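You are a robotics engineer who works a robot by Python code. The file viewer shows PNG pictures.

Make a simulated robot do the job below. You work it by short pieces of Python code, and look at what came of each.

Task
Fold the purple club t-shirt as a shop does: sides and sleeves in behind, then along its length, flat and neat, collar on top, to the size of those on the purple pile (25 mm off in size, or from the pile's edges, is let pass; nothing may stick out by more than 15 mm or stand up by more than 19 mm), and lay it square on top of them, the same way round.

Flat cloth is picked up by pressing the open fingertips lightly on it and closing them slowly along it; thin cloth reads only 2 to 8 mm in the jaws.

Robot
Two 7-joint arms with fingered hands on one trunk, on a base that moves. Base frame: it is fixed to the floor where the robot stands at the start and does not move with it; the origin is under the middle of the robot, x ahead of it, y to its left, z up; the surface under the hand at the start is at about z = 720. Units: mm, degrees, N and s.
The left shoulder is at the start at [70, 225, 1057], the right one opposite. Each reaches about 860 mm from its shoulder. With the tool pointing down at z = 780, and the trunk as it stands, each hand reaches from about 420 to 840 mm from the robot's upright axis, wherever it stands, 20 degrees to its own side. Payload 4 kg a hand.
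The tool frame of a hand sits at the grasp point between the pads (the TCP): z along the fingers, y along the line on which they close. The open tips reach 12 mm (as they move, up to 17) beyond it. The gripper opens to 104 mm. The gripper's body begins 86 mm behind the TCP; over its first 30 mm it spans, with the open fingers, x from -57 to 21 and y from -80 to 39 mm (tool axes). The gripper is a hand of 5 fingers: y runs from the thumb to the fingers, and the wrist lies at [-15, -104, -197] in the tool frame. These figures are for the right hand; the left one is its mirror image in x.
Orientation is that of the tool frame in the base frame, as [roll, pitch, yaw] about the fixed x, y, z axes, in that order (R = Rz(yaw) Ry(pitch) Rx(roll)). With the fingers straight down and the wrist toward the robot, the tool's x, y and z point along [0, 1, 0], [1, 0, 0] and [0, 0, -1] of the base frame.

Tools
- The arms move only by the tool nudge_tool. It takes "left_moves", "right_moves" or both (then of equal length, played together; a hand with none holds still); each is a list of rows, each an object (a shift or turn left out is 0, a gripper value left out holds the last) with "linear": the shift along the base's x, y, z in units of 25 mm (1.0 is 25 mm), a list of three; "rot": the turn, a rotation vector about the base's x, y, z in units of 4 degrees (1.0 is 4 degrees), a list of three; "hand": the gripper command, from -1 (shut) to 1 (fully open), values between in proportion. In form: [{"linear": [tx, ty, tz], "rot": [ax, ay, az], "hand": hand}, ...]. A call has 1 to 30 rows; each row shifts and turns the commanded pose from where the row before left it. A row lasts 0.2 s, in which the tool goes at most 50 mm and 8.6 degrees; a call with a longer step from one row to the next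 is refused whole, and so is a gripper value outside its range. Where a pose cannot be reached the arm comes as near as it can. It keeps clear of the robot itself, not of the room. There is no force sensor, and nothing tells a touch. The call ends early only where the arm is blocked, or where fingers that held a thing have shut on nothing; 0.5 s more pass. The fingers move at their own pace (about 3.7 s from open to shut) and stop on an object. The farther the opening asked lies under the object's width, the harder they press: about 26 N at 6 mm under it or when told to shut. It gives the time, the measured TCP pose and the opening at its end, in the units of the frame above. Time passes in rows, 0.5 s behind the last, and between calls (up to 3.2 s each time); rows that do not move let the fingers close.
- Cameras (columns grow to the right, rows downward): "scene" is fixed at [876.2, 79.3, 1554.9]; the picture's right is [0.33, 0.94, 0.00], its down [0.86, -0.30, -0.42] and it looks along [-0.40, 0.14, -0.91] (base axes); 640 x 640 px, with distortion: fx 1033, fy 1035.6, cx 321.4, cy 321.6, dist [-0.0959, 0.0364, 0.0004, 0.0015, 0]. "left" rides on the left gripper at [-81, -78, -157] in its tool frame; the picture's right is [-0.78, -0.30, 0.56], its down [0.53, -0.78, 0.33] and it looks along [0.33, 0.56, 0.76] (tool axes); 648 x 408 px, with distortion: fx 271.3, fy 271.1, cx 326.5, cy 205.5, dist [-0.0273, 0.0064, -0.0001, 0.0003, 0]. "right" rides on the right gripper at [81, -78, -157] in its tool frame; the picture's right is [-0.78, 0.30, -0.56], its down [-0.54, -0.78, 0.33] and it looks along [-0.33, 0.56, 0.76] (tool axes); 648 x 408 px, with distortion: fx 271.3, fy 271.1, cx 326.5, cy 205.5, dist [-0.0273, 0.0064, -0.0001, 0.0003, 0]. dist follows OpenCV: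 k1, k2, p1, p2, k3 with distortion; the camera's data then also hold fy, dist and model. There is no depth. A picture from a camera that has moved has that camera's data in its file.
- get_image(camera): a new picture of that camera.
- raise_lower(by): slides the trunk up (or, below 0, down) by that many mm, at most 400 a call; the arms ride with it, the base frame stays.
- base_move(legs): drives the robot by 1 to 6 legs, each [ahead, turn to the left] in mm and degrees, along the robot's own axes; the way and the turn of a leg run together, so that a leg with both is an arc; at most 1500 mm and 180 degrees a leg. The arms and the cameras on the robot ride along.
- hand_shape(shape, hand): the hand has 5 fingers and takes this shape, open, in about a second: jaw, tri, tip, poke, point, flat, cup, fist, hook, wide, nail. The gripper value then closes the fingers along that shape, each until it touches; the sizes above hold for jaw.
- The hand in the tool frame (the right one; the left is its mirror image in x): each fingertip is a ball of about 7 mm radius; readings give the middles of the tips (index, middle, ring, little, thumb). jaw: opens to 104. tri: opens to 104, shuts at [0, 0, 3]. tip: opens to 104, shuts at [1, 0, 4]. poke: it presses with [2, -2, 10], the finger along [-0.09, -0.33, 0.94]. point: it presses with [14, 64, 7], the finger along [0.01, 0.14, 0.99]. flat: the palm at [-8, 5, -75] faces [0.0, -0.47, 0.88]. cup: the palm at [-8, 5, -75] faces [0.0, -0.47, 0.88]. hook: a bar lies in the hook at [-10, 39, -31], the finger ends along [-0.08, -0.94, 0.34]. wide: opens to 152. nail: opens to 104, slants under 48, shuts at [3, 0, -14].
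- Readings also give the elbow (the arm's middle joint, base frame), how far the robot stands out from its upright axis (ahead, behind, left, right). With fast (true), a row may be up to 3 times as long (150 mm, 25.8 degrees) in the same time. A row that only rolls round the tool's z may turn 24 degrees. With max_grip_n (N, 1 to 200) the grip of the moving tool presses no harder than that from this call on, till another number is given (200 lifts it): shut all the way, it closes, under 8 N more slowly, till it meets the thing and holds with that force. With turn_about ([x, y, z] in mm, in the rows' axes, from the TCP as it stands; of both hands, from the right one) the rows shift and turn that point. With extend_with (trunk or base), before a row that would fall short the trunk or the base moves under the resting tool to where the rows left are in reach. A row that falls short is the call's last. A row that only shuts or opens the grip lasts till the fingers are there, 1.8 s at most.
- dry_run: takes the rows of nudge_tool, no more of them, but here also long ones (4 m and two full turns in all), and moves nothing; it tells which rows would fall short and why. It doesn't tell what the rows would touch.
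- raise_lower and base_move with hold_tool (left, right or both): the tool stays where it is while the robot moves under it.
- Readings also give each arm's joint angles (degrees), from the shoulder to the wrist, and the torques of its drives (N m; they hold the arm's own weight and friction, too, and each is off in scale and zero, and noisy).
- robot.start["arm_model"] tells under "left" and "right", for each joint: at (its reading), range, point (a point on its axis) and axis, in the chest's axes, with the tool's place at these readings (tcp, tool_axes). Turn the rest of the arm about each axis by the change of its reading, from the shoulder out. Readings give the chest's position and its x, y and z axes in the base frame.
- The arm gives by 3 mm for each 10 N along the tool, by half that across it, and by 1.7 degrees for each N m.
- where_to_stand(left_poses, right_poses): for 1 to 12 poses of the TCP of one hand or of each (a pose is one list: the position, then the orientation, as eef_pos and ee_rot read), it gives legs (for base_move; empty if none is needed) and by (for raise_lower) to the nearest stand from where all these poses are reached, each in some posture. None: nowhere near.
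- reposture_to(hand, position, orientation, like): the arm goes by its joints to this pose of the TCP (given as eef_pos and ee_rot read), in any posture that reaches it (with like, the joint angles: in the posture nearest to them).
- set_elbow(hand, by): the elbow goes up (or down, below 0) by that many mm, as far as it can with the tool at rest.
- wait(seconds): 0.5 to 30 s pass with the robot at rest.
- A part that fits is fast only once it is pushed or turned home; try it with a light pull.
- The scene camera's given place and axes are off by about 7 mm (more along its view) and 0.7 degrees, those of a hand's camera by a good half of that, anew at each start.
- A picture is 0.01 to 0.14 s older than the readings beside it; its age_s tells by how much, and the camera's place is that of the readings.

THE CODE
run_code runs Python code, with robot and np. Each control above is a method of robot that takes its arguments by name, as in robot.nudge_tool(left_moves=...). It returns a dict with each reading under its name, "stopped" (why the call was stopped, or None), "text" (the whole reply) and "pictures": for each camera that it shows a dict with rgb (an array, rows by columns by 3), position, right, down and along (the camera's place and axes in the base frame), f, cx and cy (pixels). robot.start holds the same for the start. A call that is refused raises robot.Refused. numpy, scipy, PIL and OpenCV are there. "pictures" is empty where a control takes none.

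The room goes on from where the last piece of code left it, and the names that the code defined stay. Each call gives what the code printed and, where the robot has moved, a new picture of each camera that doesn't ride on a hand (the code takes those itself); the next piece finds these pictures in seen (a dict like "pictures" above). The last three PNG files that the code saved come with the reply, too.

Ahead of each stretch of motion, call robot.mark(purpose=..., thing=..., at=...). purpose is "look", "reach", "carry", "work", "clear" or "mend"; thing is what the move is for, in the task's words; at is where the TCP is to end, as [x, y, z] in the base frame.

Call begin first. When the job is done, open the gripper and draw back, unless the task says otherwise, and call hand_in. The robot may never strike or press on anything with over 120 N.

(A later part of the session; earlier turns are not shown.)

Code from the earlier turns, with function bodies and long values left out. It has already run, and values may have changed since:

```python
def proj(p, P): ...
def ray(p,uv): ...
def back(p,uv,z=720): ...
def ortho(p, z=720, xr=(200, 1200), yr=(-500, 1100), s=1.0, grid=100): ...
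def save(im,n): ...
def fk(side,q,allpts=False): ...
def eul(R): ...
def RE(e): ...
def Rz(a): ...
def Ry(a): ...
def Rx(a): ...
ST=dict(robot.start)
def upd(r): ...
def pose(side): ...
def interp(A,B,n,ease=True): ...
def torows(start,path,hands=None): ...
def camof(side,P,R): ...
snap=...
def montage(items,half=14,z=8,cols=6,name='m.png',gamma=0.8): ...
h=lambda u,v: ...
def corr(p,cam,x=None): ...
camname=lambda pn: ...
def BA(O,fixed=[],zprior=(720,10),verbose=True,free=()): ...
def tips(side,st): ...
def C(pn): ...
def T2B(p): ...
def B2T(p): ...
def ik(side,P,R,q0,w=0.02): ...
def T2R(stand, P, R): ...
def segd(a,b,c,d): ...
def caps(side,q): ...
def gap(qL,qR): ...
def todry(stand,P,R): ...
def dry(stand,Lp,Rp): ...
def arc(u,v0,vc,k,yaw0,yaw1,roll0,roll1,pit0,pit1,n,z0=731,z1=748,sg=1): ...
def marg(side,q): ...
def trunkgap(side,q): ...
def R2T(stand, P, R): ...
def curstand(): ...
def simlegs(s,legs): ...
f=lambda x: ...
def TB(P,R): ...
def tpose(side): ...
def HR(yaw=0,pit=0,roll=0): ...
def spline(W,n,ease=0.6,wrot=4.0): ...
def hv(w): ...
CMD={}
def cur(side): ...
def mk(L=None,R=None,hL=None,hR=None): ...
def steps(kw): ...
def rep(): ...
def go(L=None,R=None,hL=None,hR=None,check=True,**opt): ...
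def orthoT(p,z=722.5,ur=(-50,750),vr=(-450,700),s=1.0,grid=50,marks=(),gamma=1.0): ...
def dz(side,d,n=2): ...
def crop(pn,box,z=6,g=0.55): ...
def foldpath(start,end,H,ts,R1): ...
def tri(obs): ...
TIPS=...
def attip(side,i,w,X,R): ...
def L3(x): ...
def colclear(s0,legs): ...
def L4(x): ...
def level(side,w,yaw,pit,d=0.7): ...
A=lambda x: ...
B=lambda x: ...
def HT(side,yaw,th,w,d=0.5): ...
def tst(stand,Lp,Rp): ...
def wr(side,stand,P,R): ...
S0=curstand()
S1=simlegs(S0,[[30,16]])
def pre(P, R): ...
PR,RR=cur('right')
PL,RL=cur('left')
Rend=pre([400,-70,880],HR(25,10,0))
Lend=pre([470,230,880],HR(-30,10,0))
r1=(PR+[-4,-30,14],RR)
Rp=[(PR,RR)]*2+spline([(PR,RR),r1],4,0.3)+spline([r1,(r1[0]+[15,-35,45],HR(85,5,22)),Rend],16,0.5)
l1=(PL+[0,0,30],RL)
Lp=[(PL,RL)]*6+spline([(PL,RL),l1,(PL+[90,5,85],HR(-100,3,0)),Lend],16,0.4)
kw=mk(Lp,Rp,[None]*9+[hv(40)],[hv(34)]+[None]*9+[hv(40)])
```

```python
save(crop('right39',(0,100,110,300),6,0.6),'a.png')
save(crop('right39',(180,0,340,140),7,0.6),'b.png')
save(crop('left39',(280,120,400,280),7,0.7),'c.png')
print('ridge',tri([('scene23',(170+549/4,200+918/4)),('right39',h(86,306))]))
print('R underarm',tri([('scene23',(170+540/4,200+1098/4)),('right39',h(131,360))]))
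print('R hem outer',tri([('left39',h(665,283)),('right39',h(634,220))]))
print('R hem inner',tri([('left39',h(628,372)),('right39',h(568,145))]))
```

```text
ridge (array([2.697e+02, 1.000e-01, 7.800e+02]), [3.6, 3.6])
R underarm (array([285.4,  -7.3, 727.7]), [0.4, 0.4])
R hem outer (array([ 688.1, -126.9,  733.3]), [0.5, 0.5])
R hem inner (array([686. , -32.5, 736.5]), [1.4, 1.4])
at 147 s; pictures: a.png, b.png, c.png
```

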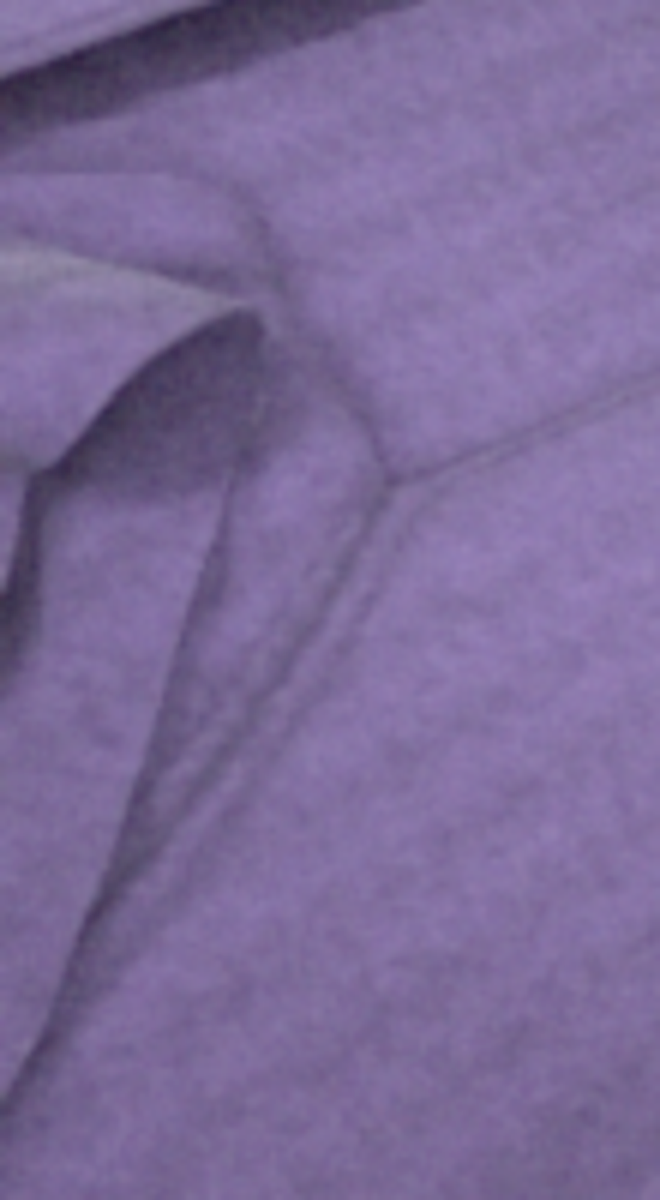

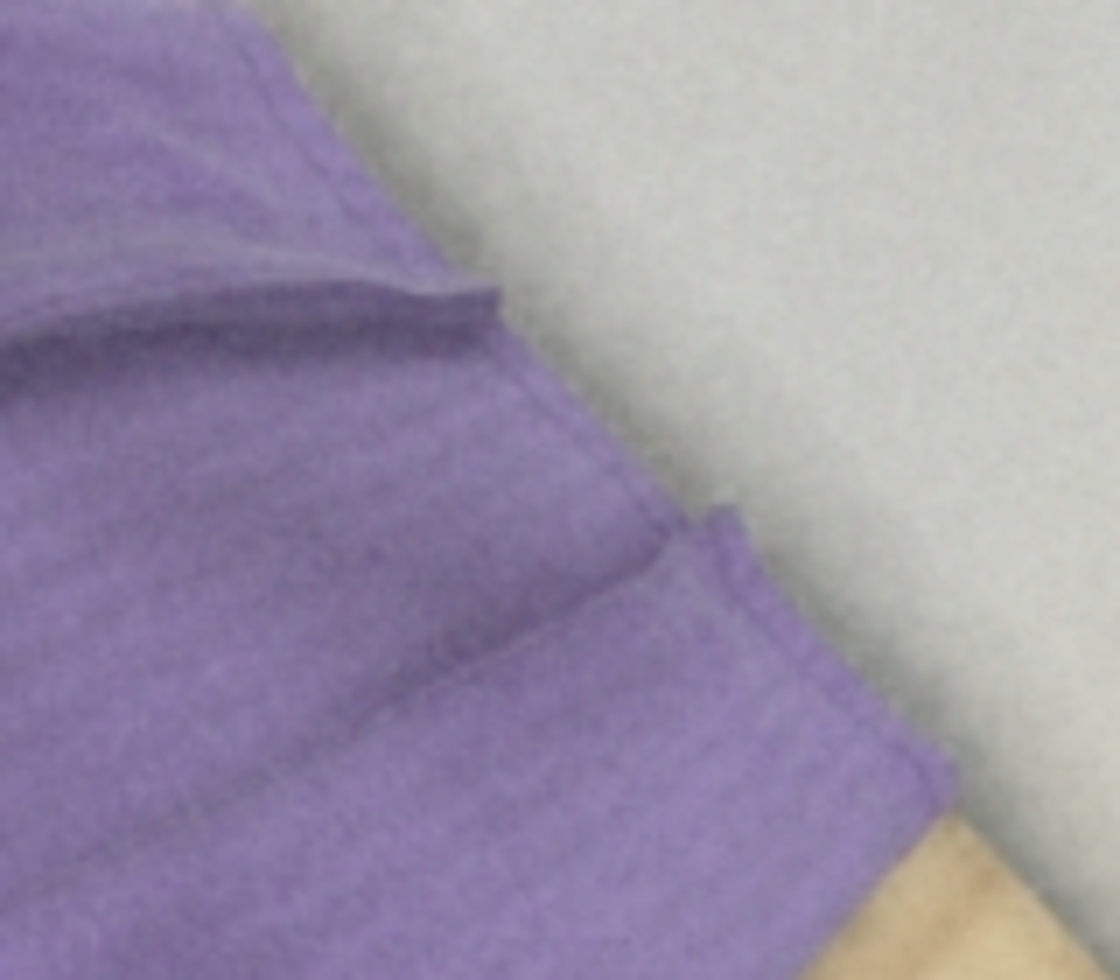

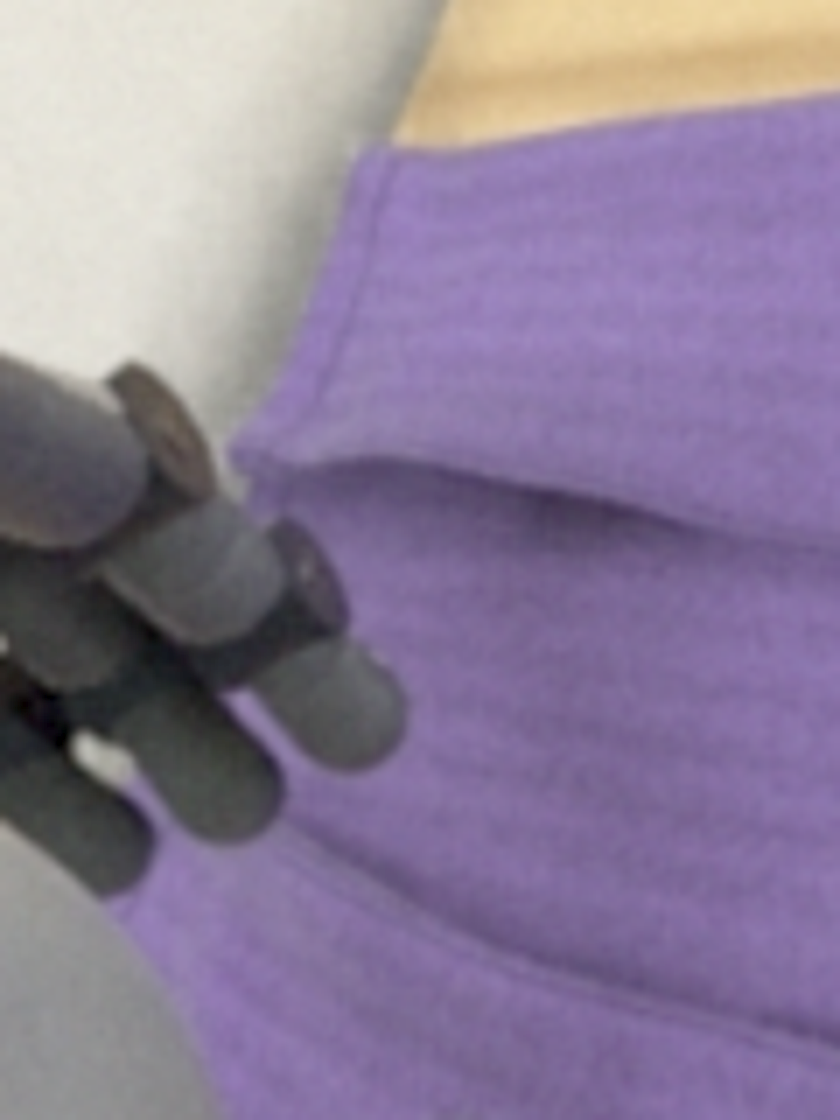

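```python
print('corner',tri([('scene23',(170+648/4,200+1048/4)),('right39',(262/6,100+318/6))]))
print('ridge',tri([('scene23',(170+549/4,200+918/4)),('right39',(48/6,100+470/6))]))
print('ridge b',tri([('scene23',(170+549/4,200+918/4)),('right39',(25/6,100+470/6))]))
# epipolar view: ortho at several heights
ims=[]
for z in(730,738,746,754):
    ims.append(np.vstack([orthoT(C('scene23'),z,(170,330),(-70,90),2.2,gamma=0.6,grid=20),orthoT(C('right39'),z,(170,330),(-70,90),2.2,gamma=0.6,grid=20)]))
save(np.hstack(ims),'a.png')
```

```text
corner (array([288.4,  15.4, 738.5]), [0.5, 0.5])
ridge (array([256.2,   8.9, 741. ]), [0.1, 0.1])
ridge b (array([255.3,   9.8, 739.8]), [0.9, 0.9])
at 147 s; pictures: a.png
```

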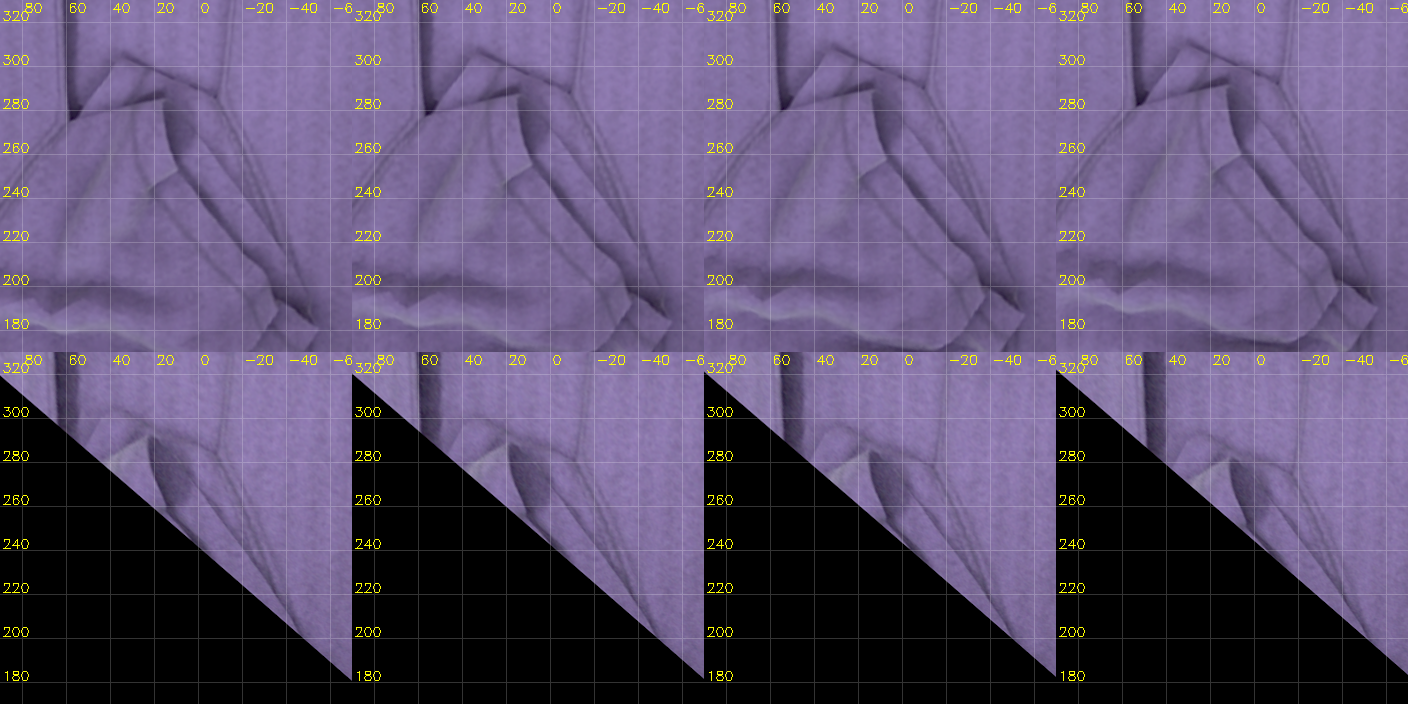

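```python
robot.mark(purpose='reach',thing='purple club t-shirt (hem)',at=T2B([640,-82,736]).tolist())
r=upd(robot.base_move(legs=[[30,16]])); CMD.clear(); rep()
PL,RL=cur('left'); PR,RR=cur('right')
Lh=(np.array([610,100,800.]),HR(-12,14,0)); Rh=(np.array([610,-84,800.]),HR(12,14,0))
Lp=spline([(PL,RL),(np.array([560,140,850.]),HR(-18,12,0)),Lh],11,0.6)
Rp=spline([(PR,RR),(np.array([540,-82,850.]),HR(16,12,0)),Rh],11,0.6)
def cam(side,P,R): return P+R@np.array([81 if side=='right' else -81,-78,-157])
print([round(np.linalg.norm(cam('left',*a)-cam('right',*b))) for a,b in zip(Lp,Rp)])
kw=mk(Lp,Rp); print(steps(kw)); print(robot.dry_run(**kw)['text'])
```

```text
left [469.6 229.3 879.9]  w 39.2 q [70.7, 48.4, -66.5, 120.7, 48.3, -73.7, 43.9] tq [10.73, 1.96, 5.31, 0.83, -0.71, 0.7, 0.06] elb [256. 581. 988.]
   tips [[489.7, 211.6, 879.2], [499.0, 225.2, 880.7], [506.1, 238.5, 887.4], [513.0, 251.1, 899.7], [446.8, 242.6, 872.6]]
right [400.8 -69.1 880.4]  w 39.7 q [72.4, 62.0, -69.4, 127.0, 57.4, -61.6, 35.6] tq [12.14, 1.95, 7.14, 0.13, -0.53, 0.69, -0.02] elb [  95. -375. 1012.]
   tips [[422.5, -52.4, 880.2], [430.1, -67.3, 881.7], [436.2, -82.2, 887.2], [441.8, -94.5, 900.2], [376.4, -81.5, 872.0]]
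t 149.0 stand [ -82.9  153.    -6.1 1057.5] stopped None
[227, 212, 193, 171, 148, 125, 104, 88, 74, 64, 58]
{'left_moves': (np.float64(24.8), np.float64(2.4), 11), 'right_moves': (np.float64(27.0), np.float64(1.8), 11)}
every row is in reach
left fingertips at the last pose, as now bent (base frame): [[989.0, 287.0, 802.0], [991.0, 303.0, 803.0], [992.0, 319.0, 808.0], [992.0, 334.0, 821.0], [937.0, 298.0, 791.0]]
right fingertips at the last pose, as now bent (base frame): [[1009.0, 126.0, 802.0], [1015.0, 110.0, 803.0], [1019.0, 95.0, 808.0], [1022.0, 81.0, 821.0], [960.0, 103.0, 791.0]]
at 149 s; pictures: scene
```

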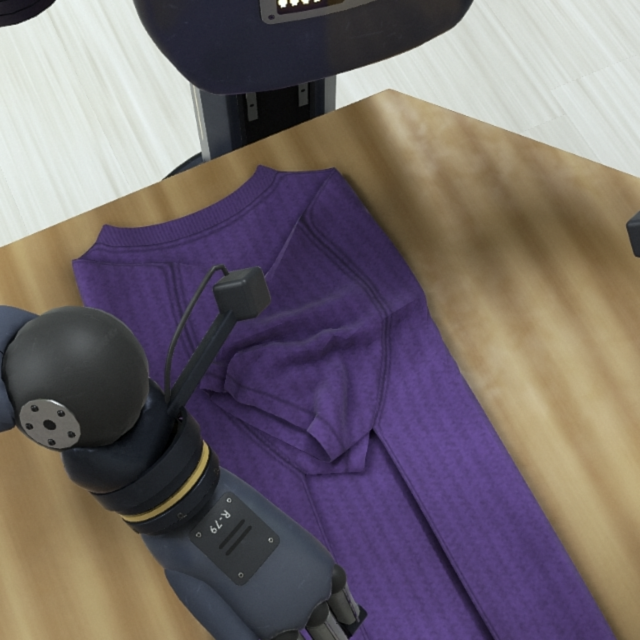

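```python
def body(side,P,R): return P+R@np.array([89 if side=='right' else -89,-92,-176])
RgR=HT('right',20,3,40,0.7); RgL=HT('left',-20,3,40,0.7)
for s,Rg in(('right',RgR),('left',RgL)): print(s,(TIPS[s](40)@Rg.T).round(1).tolist())
Lh=(np.array([625,104,790.]),Ry(-25)@RgL); Rh=(np.array([625,-88,790.]),Ry(-25)@RgR)
Lp=spline([(PL,RL),(np.array([565,145,848.]),HR(-20,18,0)),Lh],11,0.6)
Rp=spline([(PR,RR),(np.array([545,-86,848.]),HR(26,18,0)),Rh],11,0.6)
print([round(np.linalg.norm(body('left',*a)-body('right',*b))) for a,b in zip(Lp,Rp)])
r=go(Lp,Rp)
snap('scene','scene24',False); snap('left','left40'); snap('right','right40')
```

```text
right [[23.6, 14.6, -3.4], [29.3, -1.3, -2.2], [34.7, -16.3, 2.2], [41.1, -29.7, 16.4], [-26.1, -9.7, -4.1]]
left [[23.6, -14.6, -3.3], [29.3, 1.3, -2.3], [34.7, 16.3, 2.2], [41.2, 29.7, 16.3], [-26.1, 9.7, -4.0]]
[228, 216, 201, 183, 164, 145, 126, 108, 93, 83, 76]
{'left_moves': (np.float64(26.2), np.float64(2.7), 11), 'right_moves': (np.float64(29.0), np.float64(3.3), 11)}
left [624.3 103.6 790.1] err [-0.7 -0.4  0.1] [ 0.1 -0.2 -0. ] w 39.2 q [64.6, 18.1, -76.6, 81.5, 7.1, -59.6, 59.3] tq [15.22, -0.26, 5.28, 2.94, -0.99, 0.39, 0.12] elb [308. 423. 924.]
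   tips [[646.9, 89.1, 796.9], [652.2, 104.7, 800.2], [654.5, 119.0, 808.1], [654.9, 132.6, 821.4], [603.1, 112.7, 775.4]]
right [624.5 -88.6 790. ] err [-0.5 -0.6  0. ] [ 0.1 -0.2 -0. ] w 39.7 q [60.7, 37.8, -68.1, 82.2, 29.0, -33.5, 31.1] tq [17.47, 2.06, 7.29, 3.16, -0.54, 0.71, 0.08] elb [ 180. -289.  931.]
   tips [[646.7, -74.0, 796.8], [651.9, -89.6, 800.4], [654.5, -104.8, 807.4], [654.5, -117.4, 821.4], [602.8, -98.8, 774.3]]
t 151.8 stand [ -83.   153.    -6.1 1057.4] stopped None
at 152 s; pictures: scene, left.png, right.png
```

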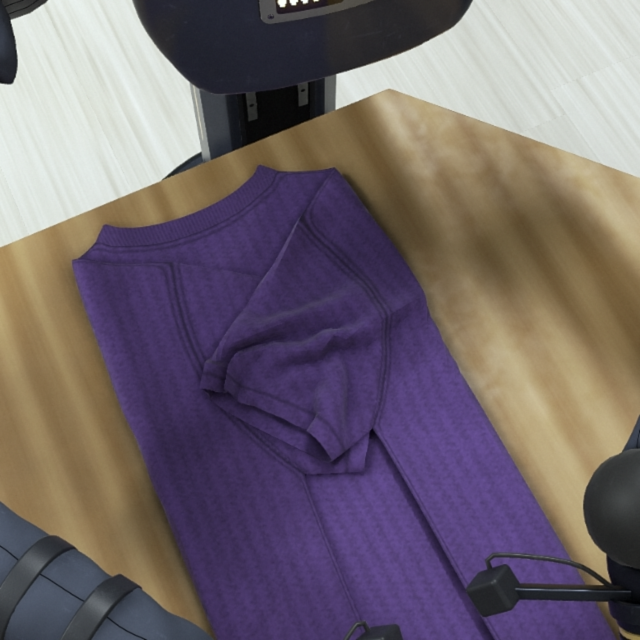

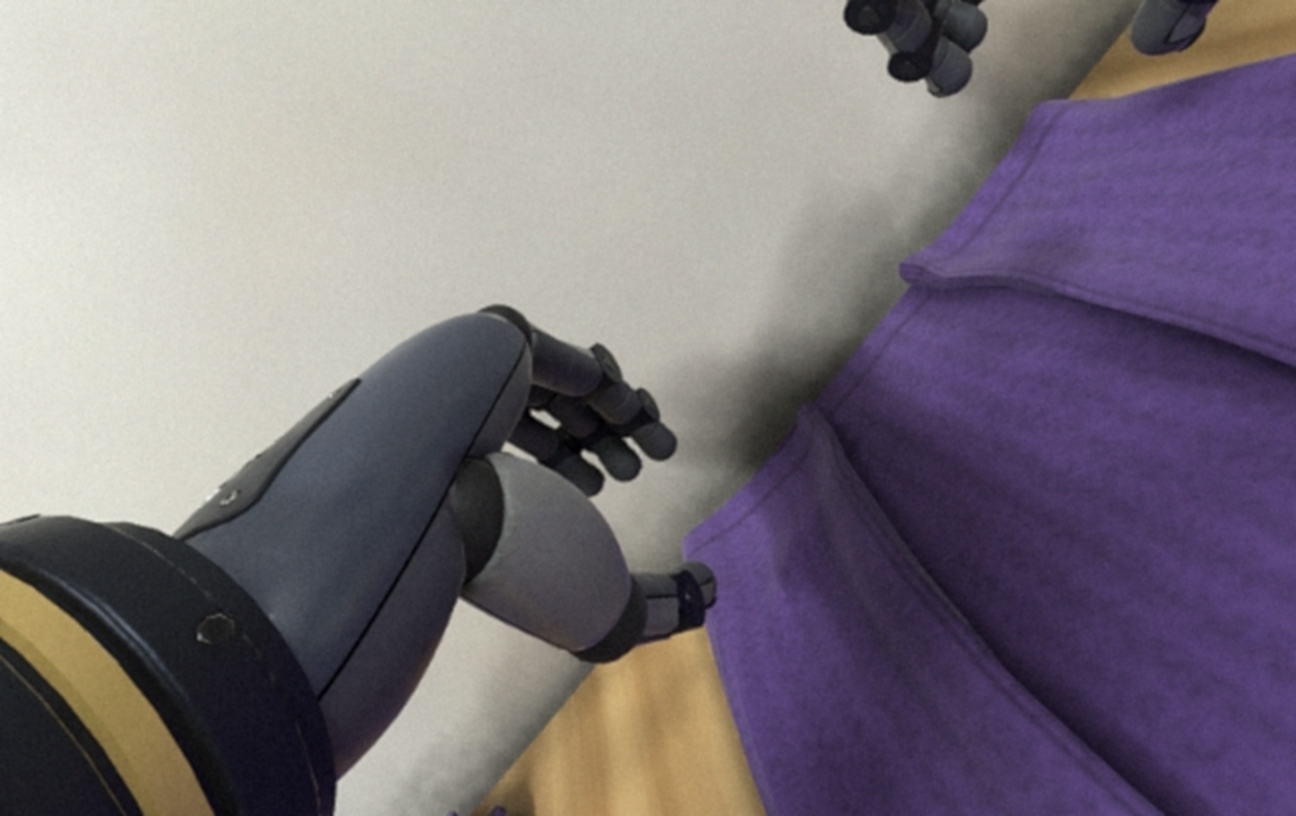

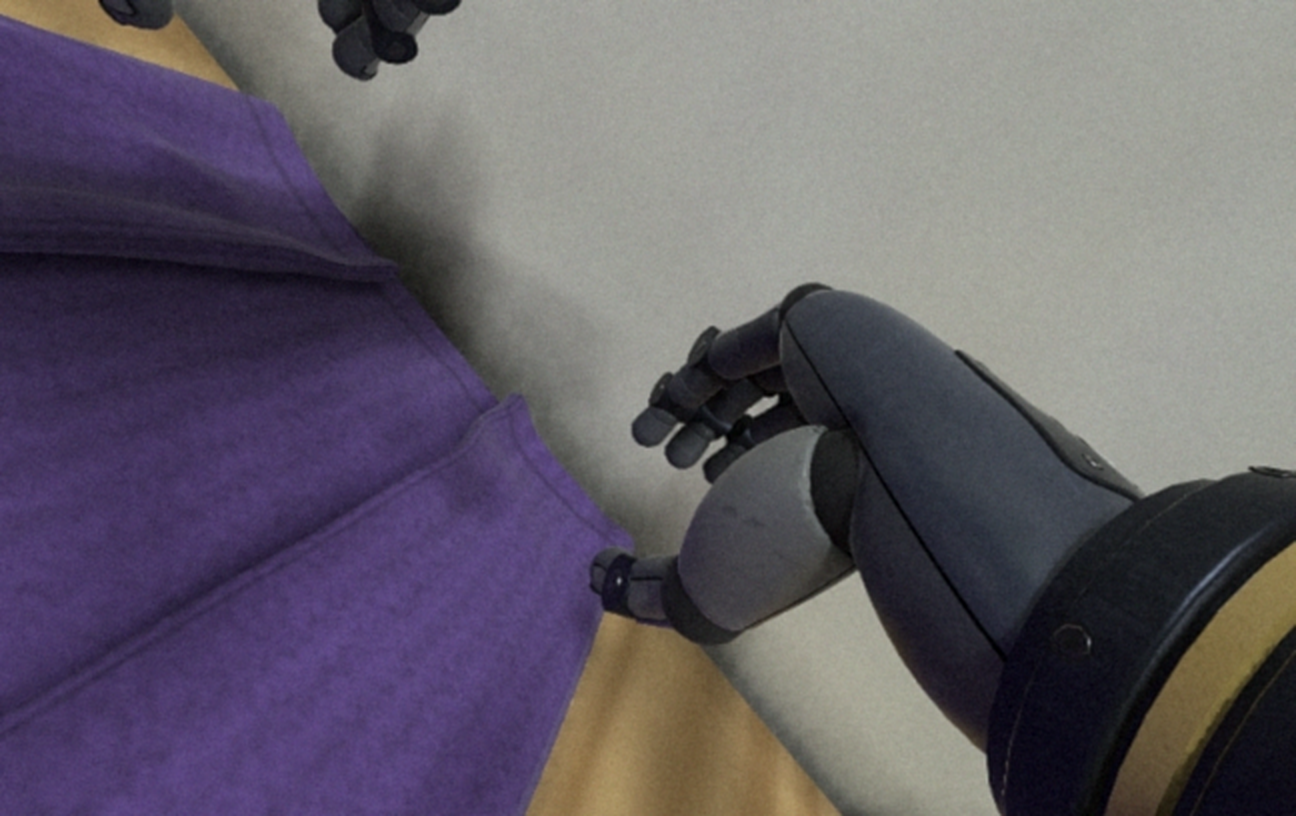

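```python
print('L outer',tri([('left40',h(685,541)),('right40',h(274,103)),]))
print('L inner',tri([('left40',h(803,408)),('right40',h(397,266))]))
print('R inner',tri([('left40',h(901,267)),('right40',h(519,395))]))
print('R outer',tri([('left40',h(1038,103)),('right40',h(632,537))]))
ims=[orthoT(C(n),z,(560,730),(-170,190),3.0,gamma=0.6,grid=20) for n,z in(('left40',727),('right40',727))]
save(np.vstack(ims),'a.png')
print(B2T(back(C('left40'),[h(600,662),h(480,800),h(1080,85),h(1130,15)],720)).round(1))
print(B2T(back(C('right40'),[h(702,650),h(835,808),h(235,82),h(178,15)],720)).round(1))
```

```text
L outer (array([681.9, 131.1, 737.8]), [1.0, 1.0])
L inner (array([676.6,  45.1, 737.6]), [0.6, 0.6])
R inner (array([685.5, -32.2, 738.9]), [0.3, 0.3])
R outer (array([ 687.2, -122.5,  736.4]), [0.1, 0.1])
[[ 695.3  222.3  720. ]
 [ 698.   343.7  720. ]
 [ 695.  -148.1  720. ]
 [ 699.8 -186.8  720. ]]
[[ 694.7 -202.6  720. ]
 [ 694.2 -336.2  720. ]
 [ 697.9  162.2  720. ]
 [ 696.8  197.6  720. ]]
at 152 s; pictures: a.png
```

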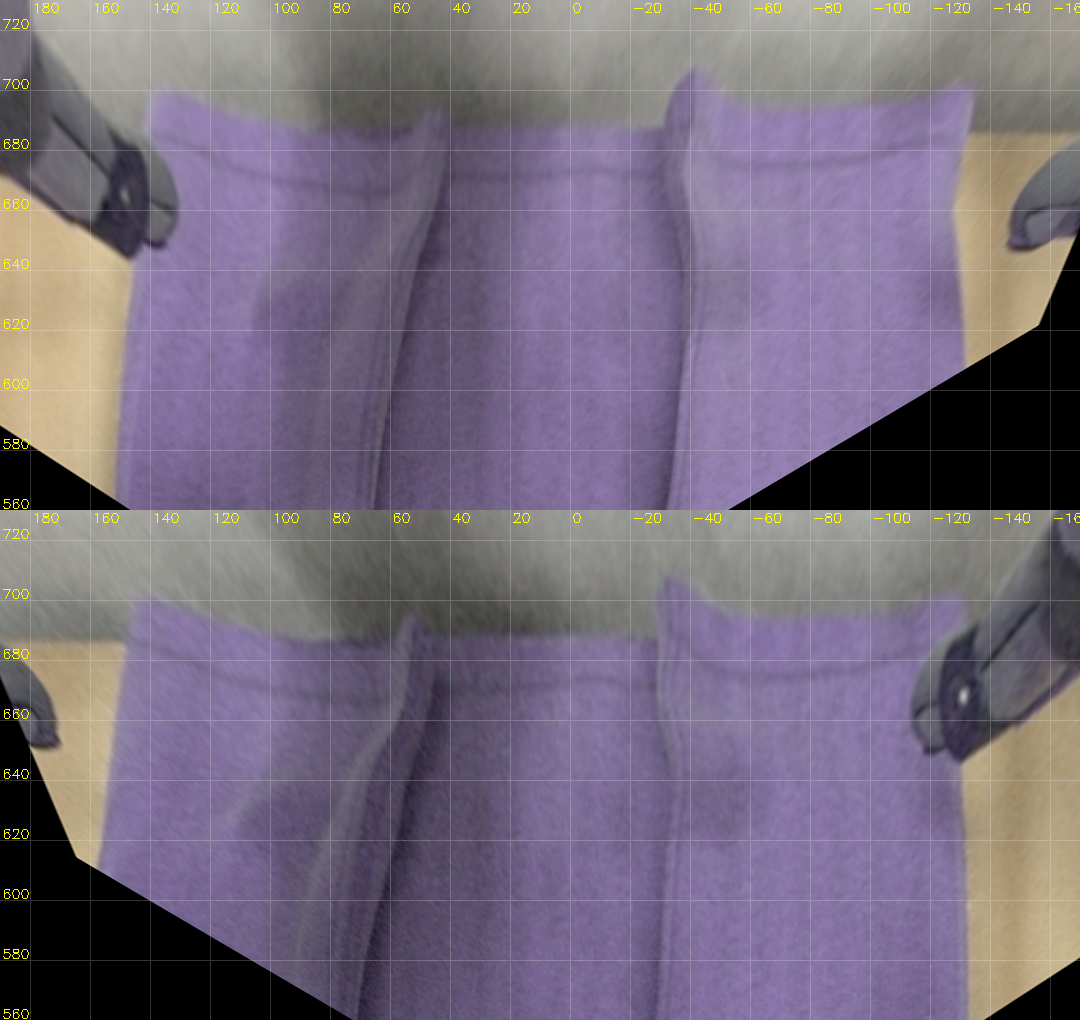

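```python
def land(side,Rg,tu,tv):
    P0,Ra=cur(side); Rp_=Ry(-25)@Rg
    a=attip(side,4,40,[tu,tv,748],Rp_); b=attip(side,4,40,[tu,tv,731.0],Rp_)
    path=spline([(P0,Ra),a,b],6,0.7)+[b]
    for s in np.linspace(0,1,9)[1:]:
        e=0.5-0.5*np.cos(np.pi*s); e2=s**1.3
        path.append(attip(side,4,40,[tu-30*e,tv,731.0-2.0*s**2],Ry(-25*(1-e2))@Rg))
    return path
Lp=land('left',RgL,619,111); Rp=land('right',RgR,626,-96)
kn=np.array([[6,55,-35],[-11,55,-35],[-31,55,-38],[-46,50,-50],[-30,35,2]])
print([round(float((b[0]+kn@b[1].T)[:,0].max())) for b in Rp])
print([round(np.linalg.norm(body('left',*a)-body('right',*b))) for a,b in zip(Lp,Rp)])
robot.mark(purpose='reach',thing='purple club t-shirt (hem)',at=T2B(Rp[-1][0]).tolist())
r=go(Lp,Rp)
snap('scene','scene25',False); snap('left','left41'); snap('right','right41')
```

```text
[669, 678, 685, 687, 687, 687, 687, 686, 686, 685, 683, 681, 680, 680, 682]
[74, 73, 72, 71, 71, 71, 71, 71, 71, 71, 71, 71, 71, 71, 71]
{'left_moves': (np.float64(10.9), np.float64(4.0), 15), 'right_moves': (np.float64(11.8), np.float64(4.0), 15)}
left [614.5 100.4 735.8] err [-0.6 -0.9  2.8] [ 0.1 -0.  -0.2] w 40.1 q [67.6, 11.6, -73.8, 63.1, 38.5, -60.0, 40.7] tq [14.05, -1.56, 3.24, 1.75, -0.13, 0.31, 0.05] elb [318. 386. 939.]
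   tips [[636.4, 85.3, 732.6], [644.0, 101.4, 733.1], [649.5, 115.7, 739.3], [655.5, 129.2, 751.2], [587.9, 109.7, 732.6]]
right [621.4 -86.2 736.2] err [-0.7  0.1  3.1] [-0.1 -0.1  0.3] w 41.2 q [71.9, 27.9, -79.6, 60.1, 67.2, -44.7, 7.8] tq [17.34, 1.06, 5.47, 1.22, -0.04, 0.37, -0.02] elb [ 232. -243.  968.]
   tips [[644.3, -71.5, 732.9], [650.7, -87.0, 734.0], [656.1, -102.2, 739.3], [662.1, -114.8, 752.0], [594.2, -96.6, 732.0]]
t 155.4 stand [ -83.   153.    -6.1 1058.3] stopped None
at 156 s; pictures: scene, left.png, right.png
```

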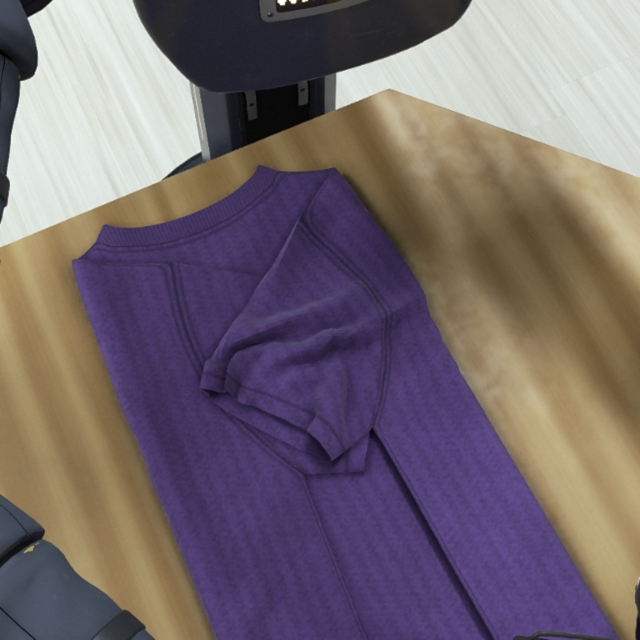

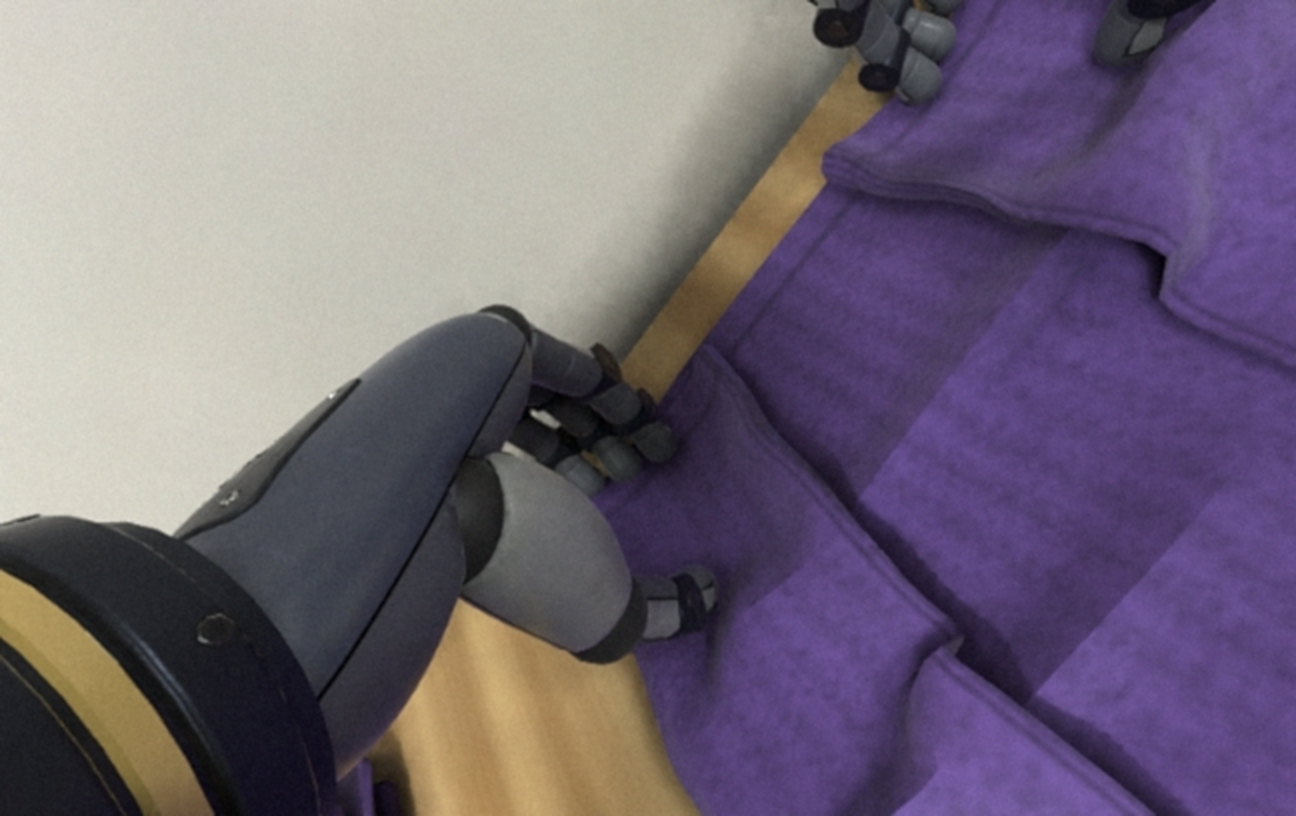

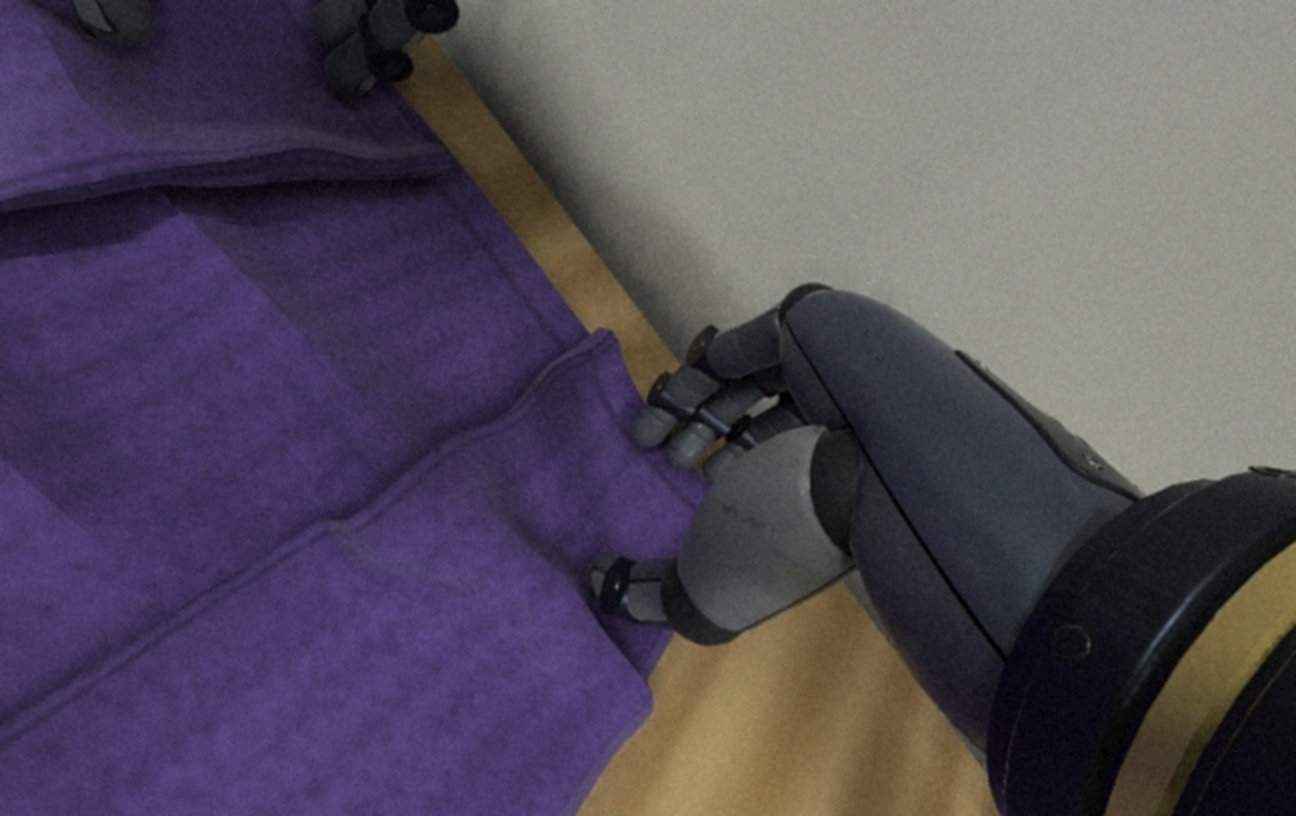

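```python
mk_=[t[:2] for s in('left','right') for t in B2T(tips(s,ST))[[0,1,4]]]
ims=[orthoT(C(n),z,(540,700),(-170,190),3.0,gamma=0.55,grid=20,marks=mk_) for n,z in(('left41',726),('right41',726))]
save(np.vstack(ims),'a.png')
save(np.hstack([crop('left41',(270,160,390,330),5,0.5),crop('right41',(270,150,390,320),5,0.5)]),'b.png')
```

```text
at 156 s; pictures: a.png, b.png
```

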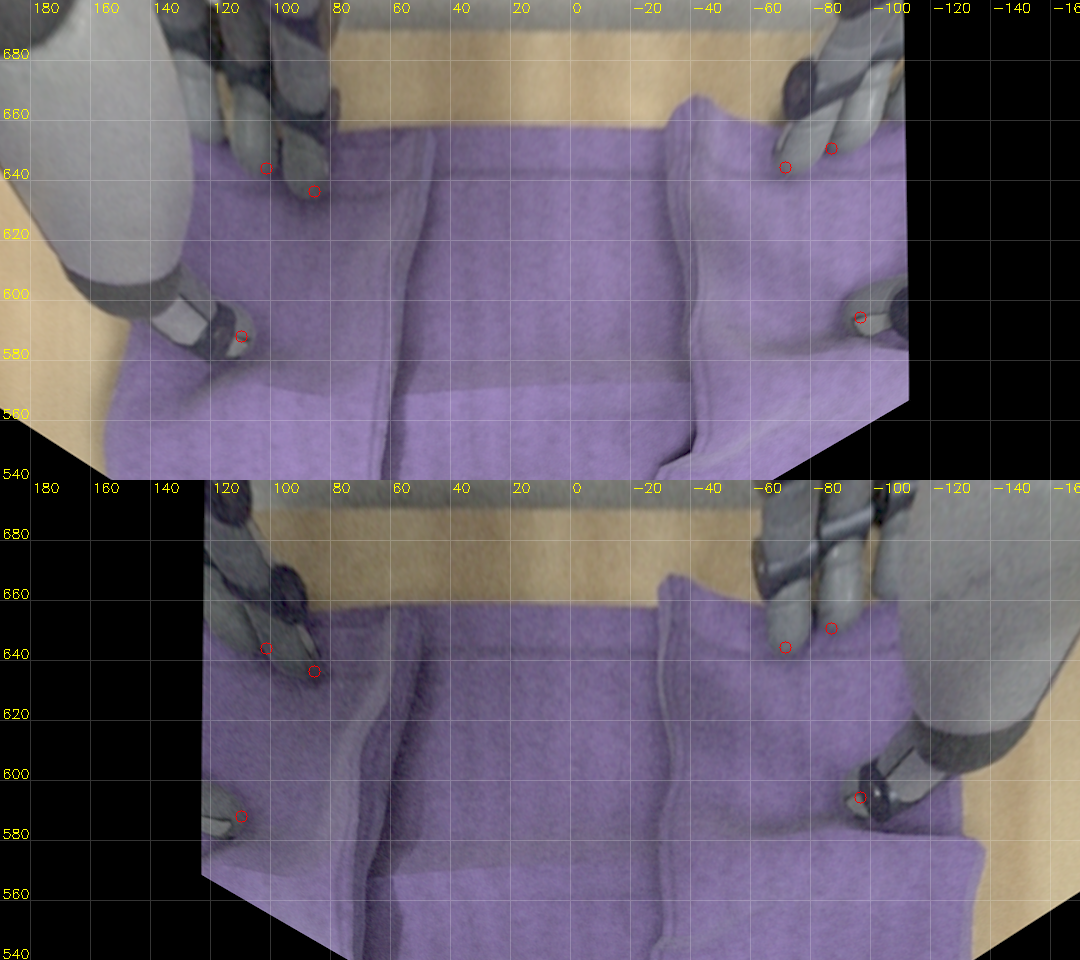

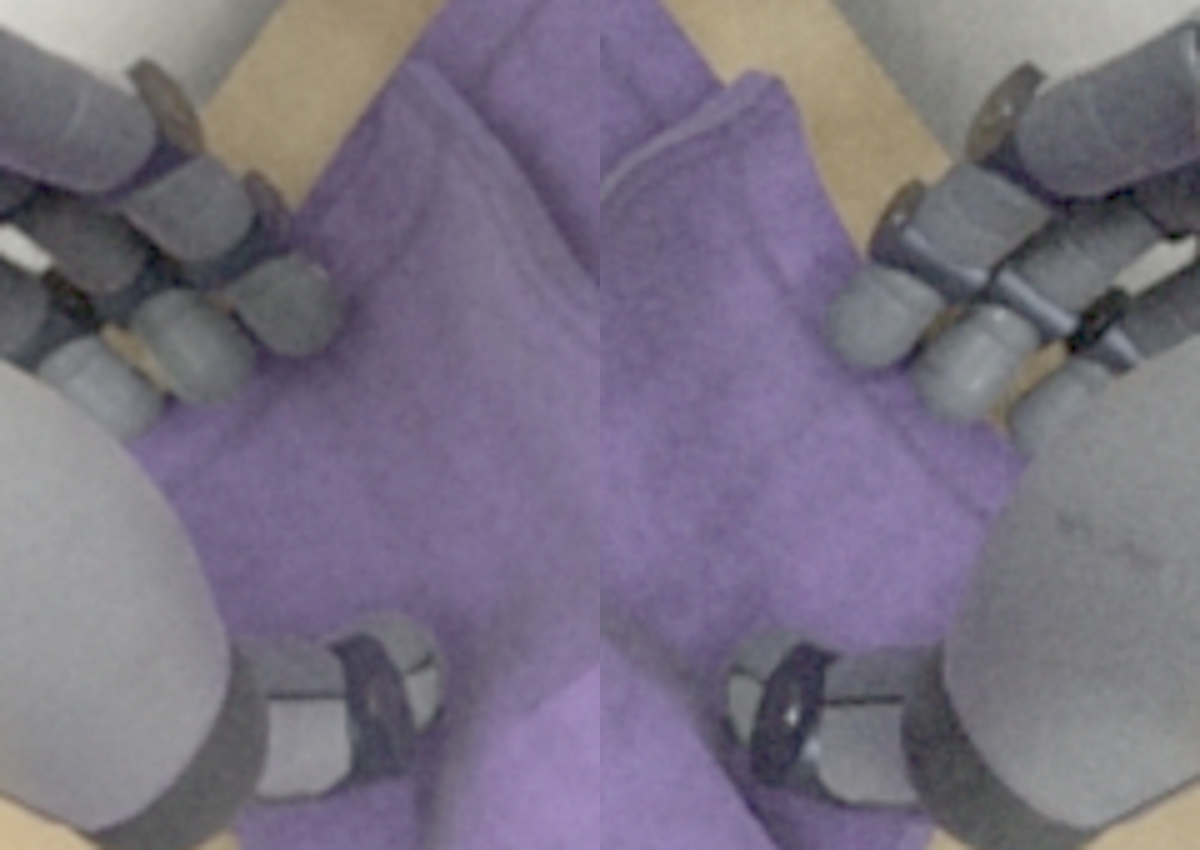

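```python
robot.mark(purpose='work',thing='purple club t-shirt (pinch the hem)',at=T2B(cur('right')[0]).tolist())
hs=[hv(w) for w in(36,32,28,24,20,16,12,8,4,0)]+[-1]*3
Lp=[cur('left')]*13; Rp=[cur('right')]*13
r=go(Lp,Rp,hs,hs)
snap('left','left42'); snap('right','right42')
```

```text
{'left_moves': (np.float64(0.0), np.float64(0.0), 13), 'right_moves': (np.float64(0.0), np.float64(0.0), 13)}
left [614.8 100.7 735.5] err [-0.3 -0.5  2.5] [ 0.  -0.5 -0.2] w 4.7 q [67.5, 11.8, -73.8, 63.5, 38.1, -59.9, 41.1] tq [14.49, -1.01, 3.06, 2.14, -0.25, 0.25, 0.09] elb [317. 387. 938.]
   tips [[626.6, 93.4, 732.5], [627.6, 107.4, 733.5], [629.3, 124.9, 737.2], [636.2, 138.4, 750.0], [614.7, 100.2, 736.7]]
right [621.7 -87.1 735. ] err [-0.4 -0.8  1.9] [-0.1 -0.4 -0. ] w 5.1 q [71.8, 28.1, -79.6, 60.3, 66.9, -44.4, 8.1] tq [18.63, 0.43, 5.18, 1.55, -0.01, 0.41, 0.04] elb [ 231. -244.  968.]
   tips [[627.3, -73.6, 730.8], [635.4, -93.7, 731.4], [636.2, -111.7, 735.8], [642.0, -124.0, 749.3], [617.7, -86.1, 733.5]]
t 159.6 stand [ -83.   153.    -6.1 1058.3] stopped None
at 160 s; pictures: scene, left.png, right.png
```

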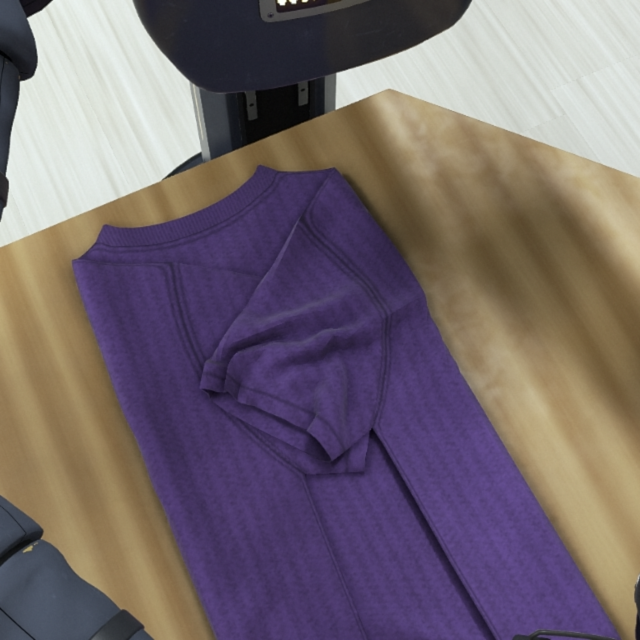

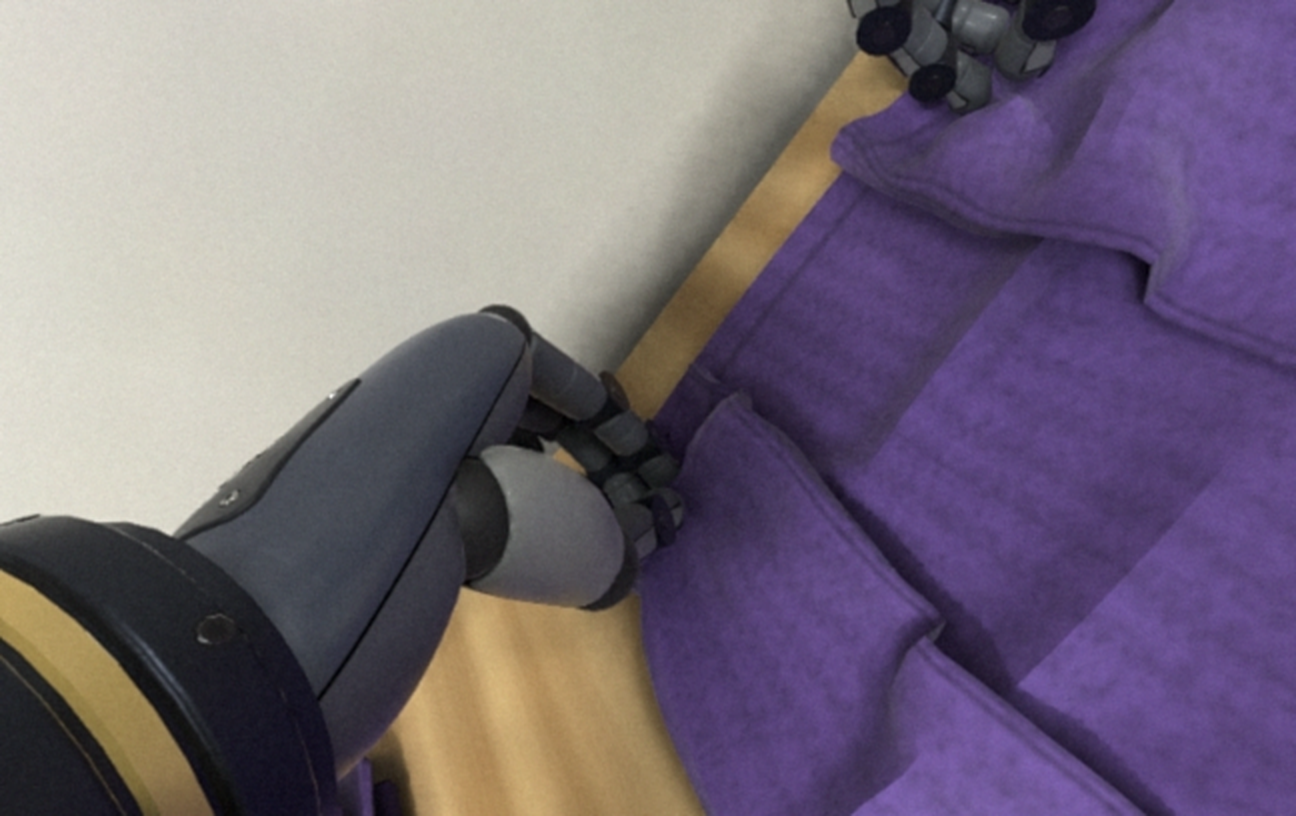

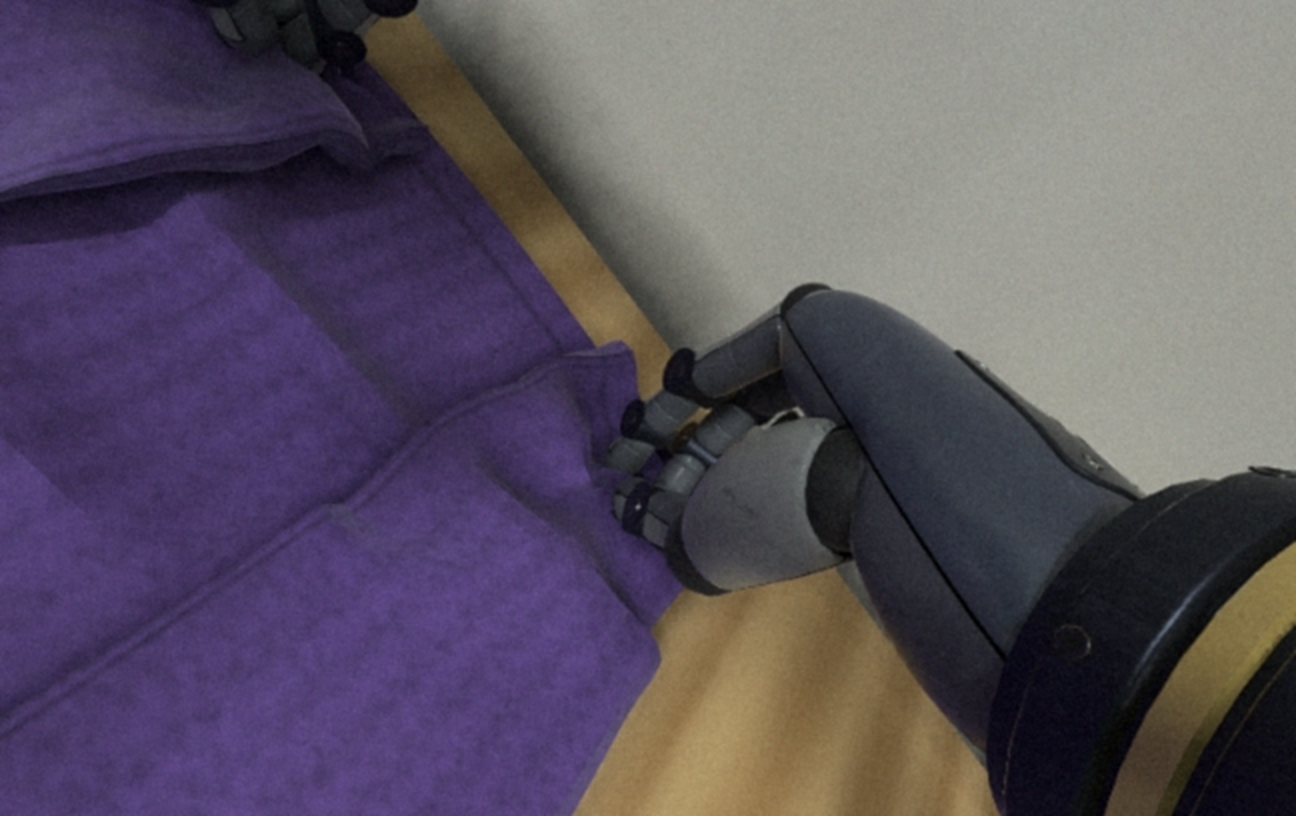

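```python
save(np.hstack([crop('left42',(290,160,410,320),6,0.45),crop('right42',(250,150,370,310),6,0.45)]),'b.png')
save(np.hstack([crop('right42',(90,0,230,100),6,0.45),crop('left42',(400,0,600,100),6,0.5)[:,:900]]),'c.png')
mk_=[t[:2] for s in('left','right') for t in B2T(tips(s,ST))[[0,1,4]]]
ims=[orthoT(C(n),z,(540,700),(-170,190),3.0,gamma=0.55,grid=20,marks=mk_) for n,z in(('left42',726),('right42',726))]
save(np.vstack(ims),'a.png')
print(ST['left_fingertips'],ST['right_fingertips'])
for w in(40,30,20,10,0): print(w,TIPS['right'](w).round(1).tolist())
```

```text
[[-3.0, 13.4, 3.4], [10.5, 9.6, 3.0], [27.7, 5.3, 0.1], [43.5, 7.6, -11.8], [-0.5, 0.1, -1.2]] [[11.0, 9.7, 4.1], [-10.6, 10.4, 4.7], [-28.1, 5.2, 1.0], [-42.3, 7.0, -11.6], [2.4, -3.5, 1.2]]
40 [[5.8, 27.0, 4.2], [-11.1, 27.0, 3.9], [-27.3, 27.0, 0.3], [-42.8, 29.0, -13.0], [0.0, -28.0, 3.0]]
30 [[5.8, 22.0, 4.2], [-11.1, 22.0, 3.9], [-27.3, 22.0, 0.3], [-42.8, 24.0, -13.0], [0.0, -23.0, 3.0]]
20 [[5.8, 17.0, 4.2], [-11.1, 17.0, 3.9], [-27.3, 17.0, 0.3], [-42.8, 19.0, -13.0], [0.0, -18.0, 3.0]]
10 [[5.8, 12.0, 4.2], [-11.1, 12.0, 3.9], [-27.3, 12.0, 0.3], [-42.8, 14.0, -13.0], [0.0, -13.0, 3.0]]
0 [[5.8, 7.0, 4.2], [-11.1, 7.0, 3.9], [-27.3, 7.0, 0.3], [-42.8, 9.0, -13.0], [0.0, -8.0, 3.0]]
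at 160 s; pictures: b.png, c.png, a.png
```

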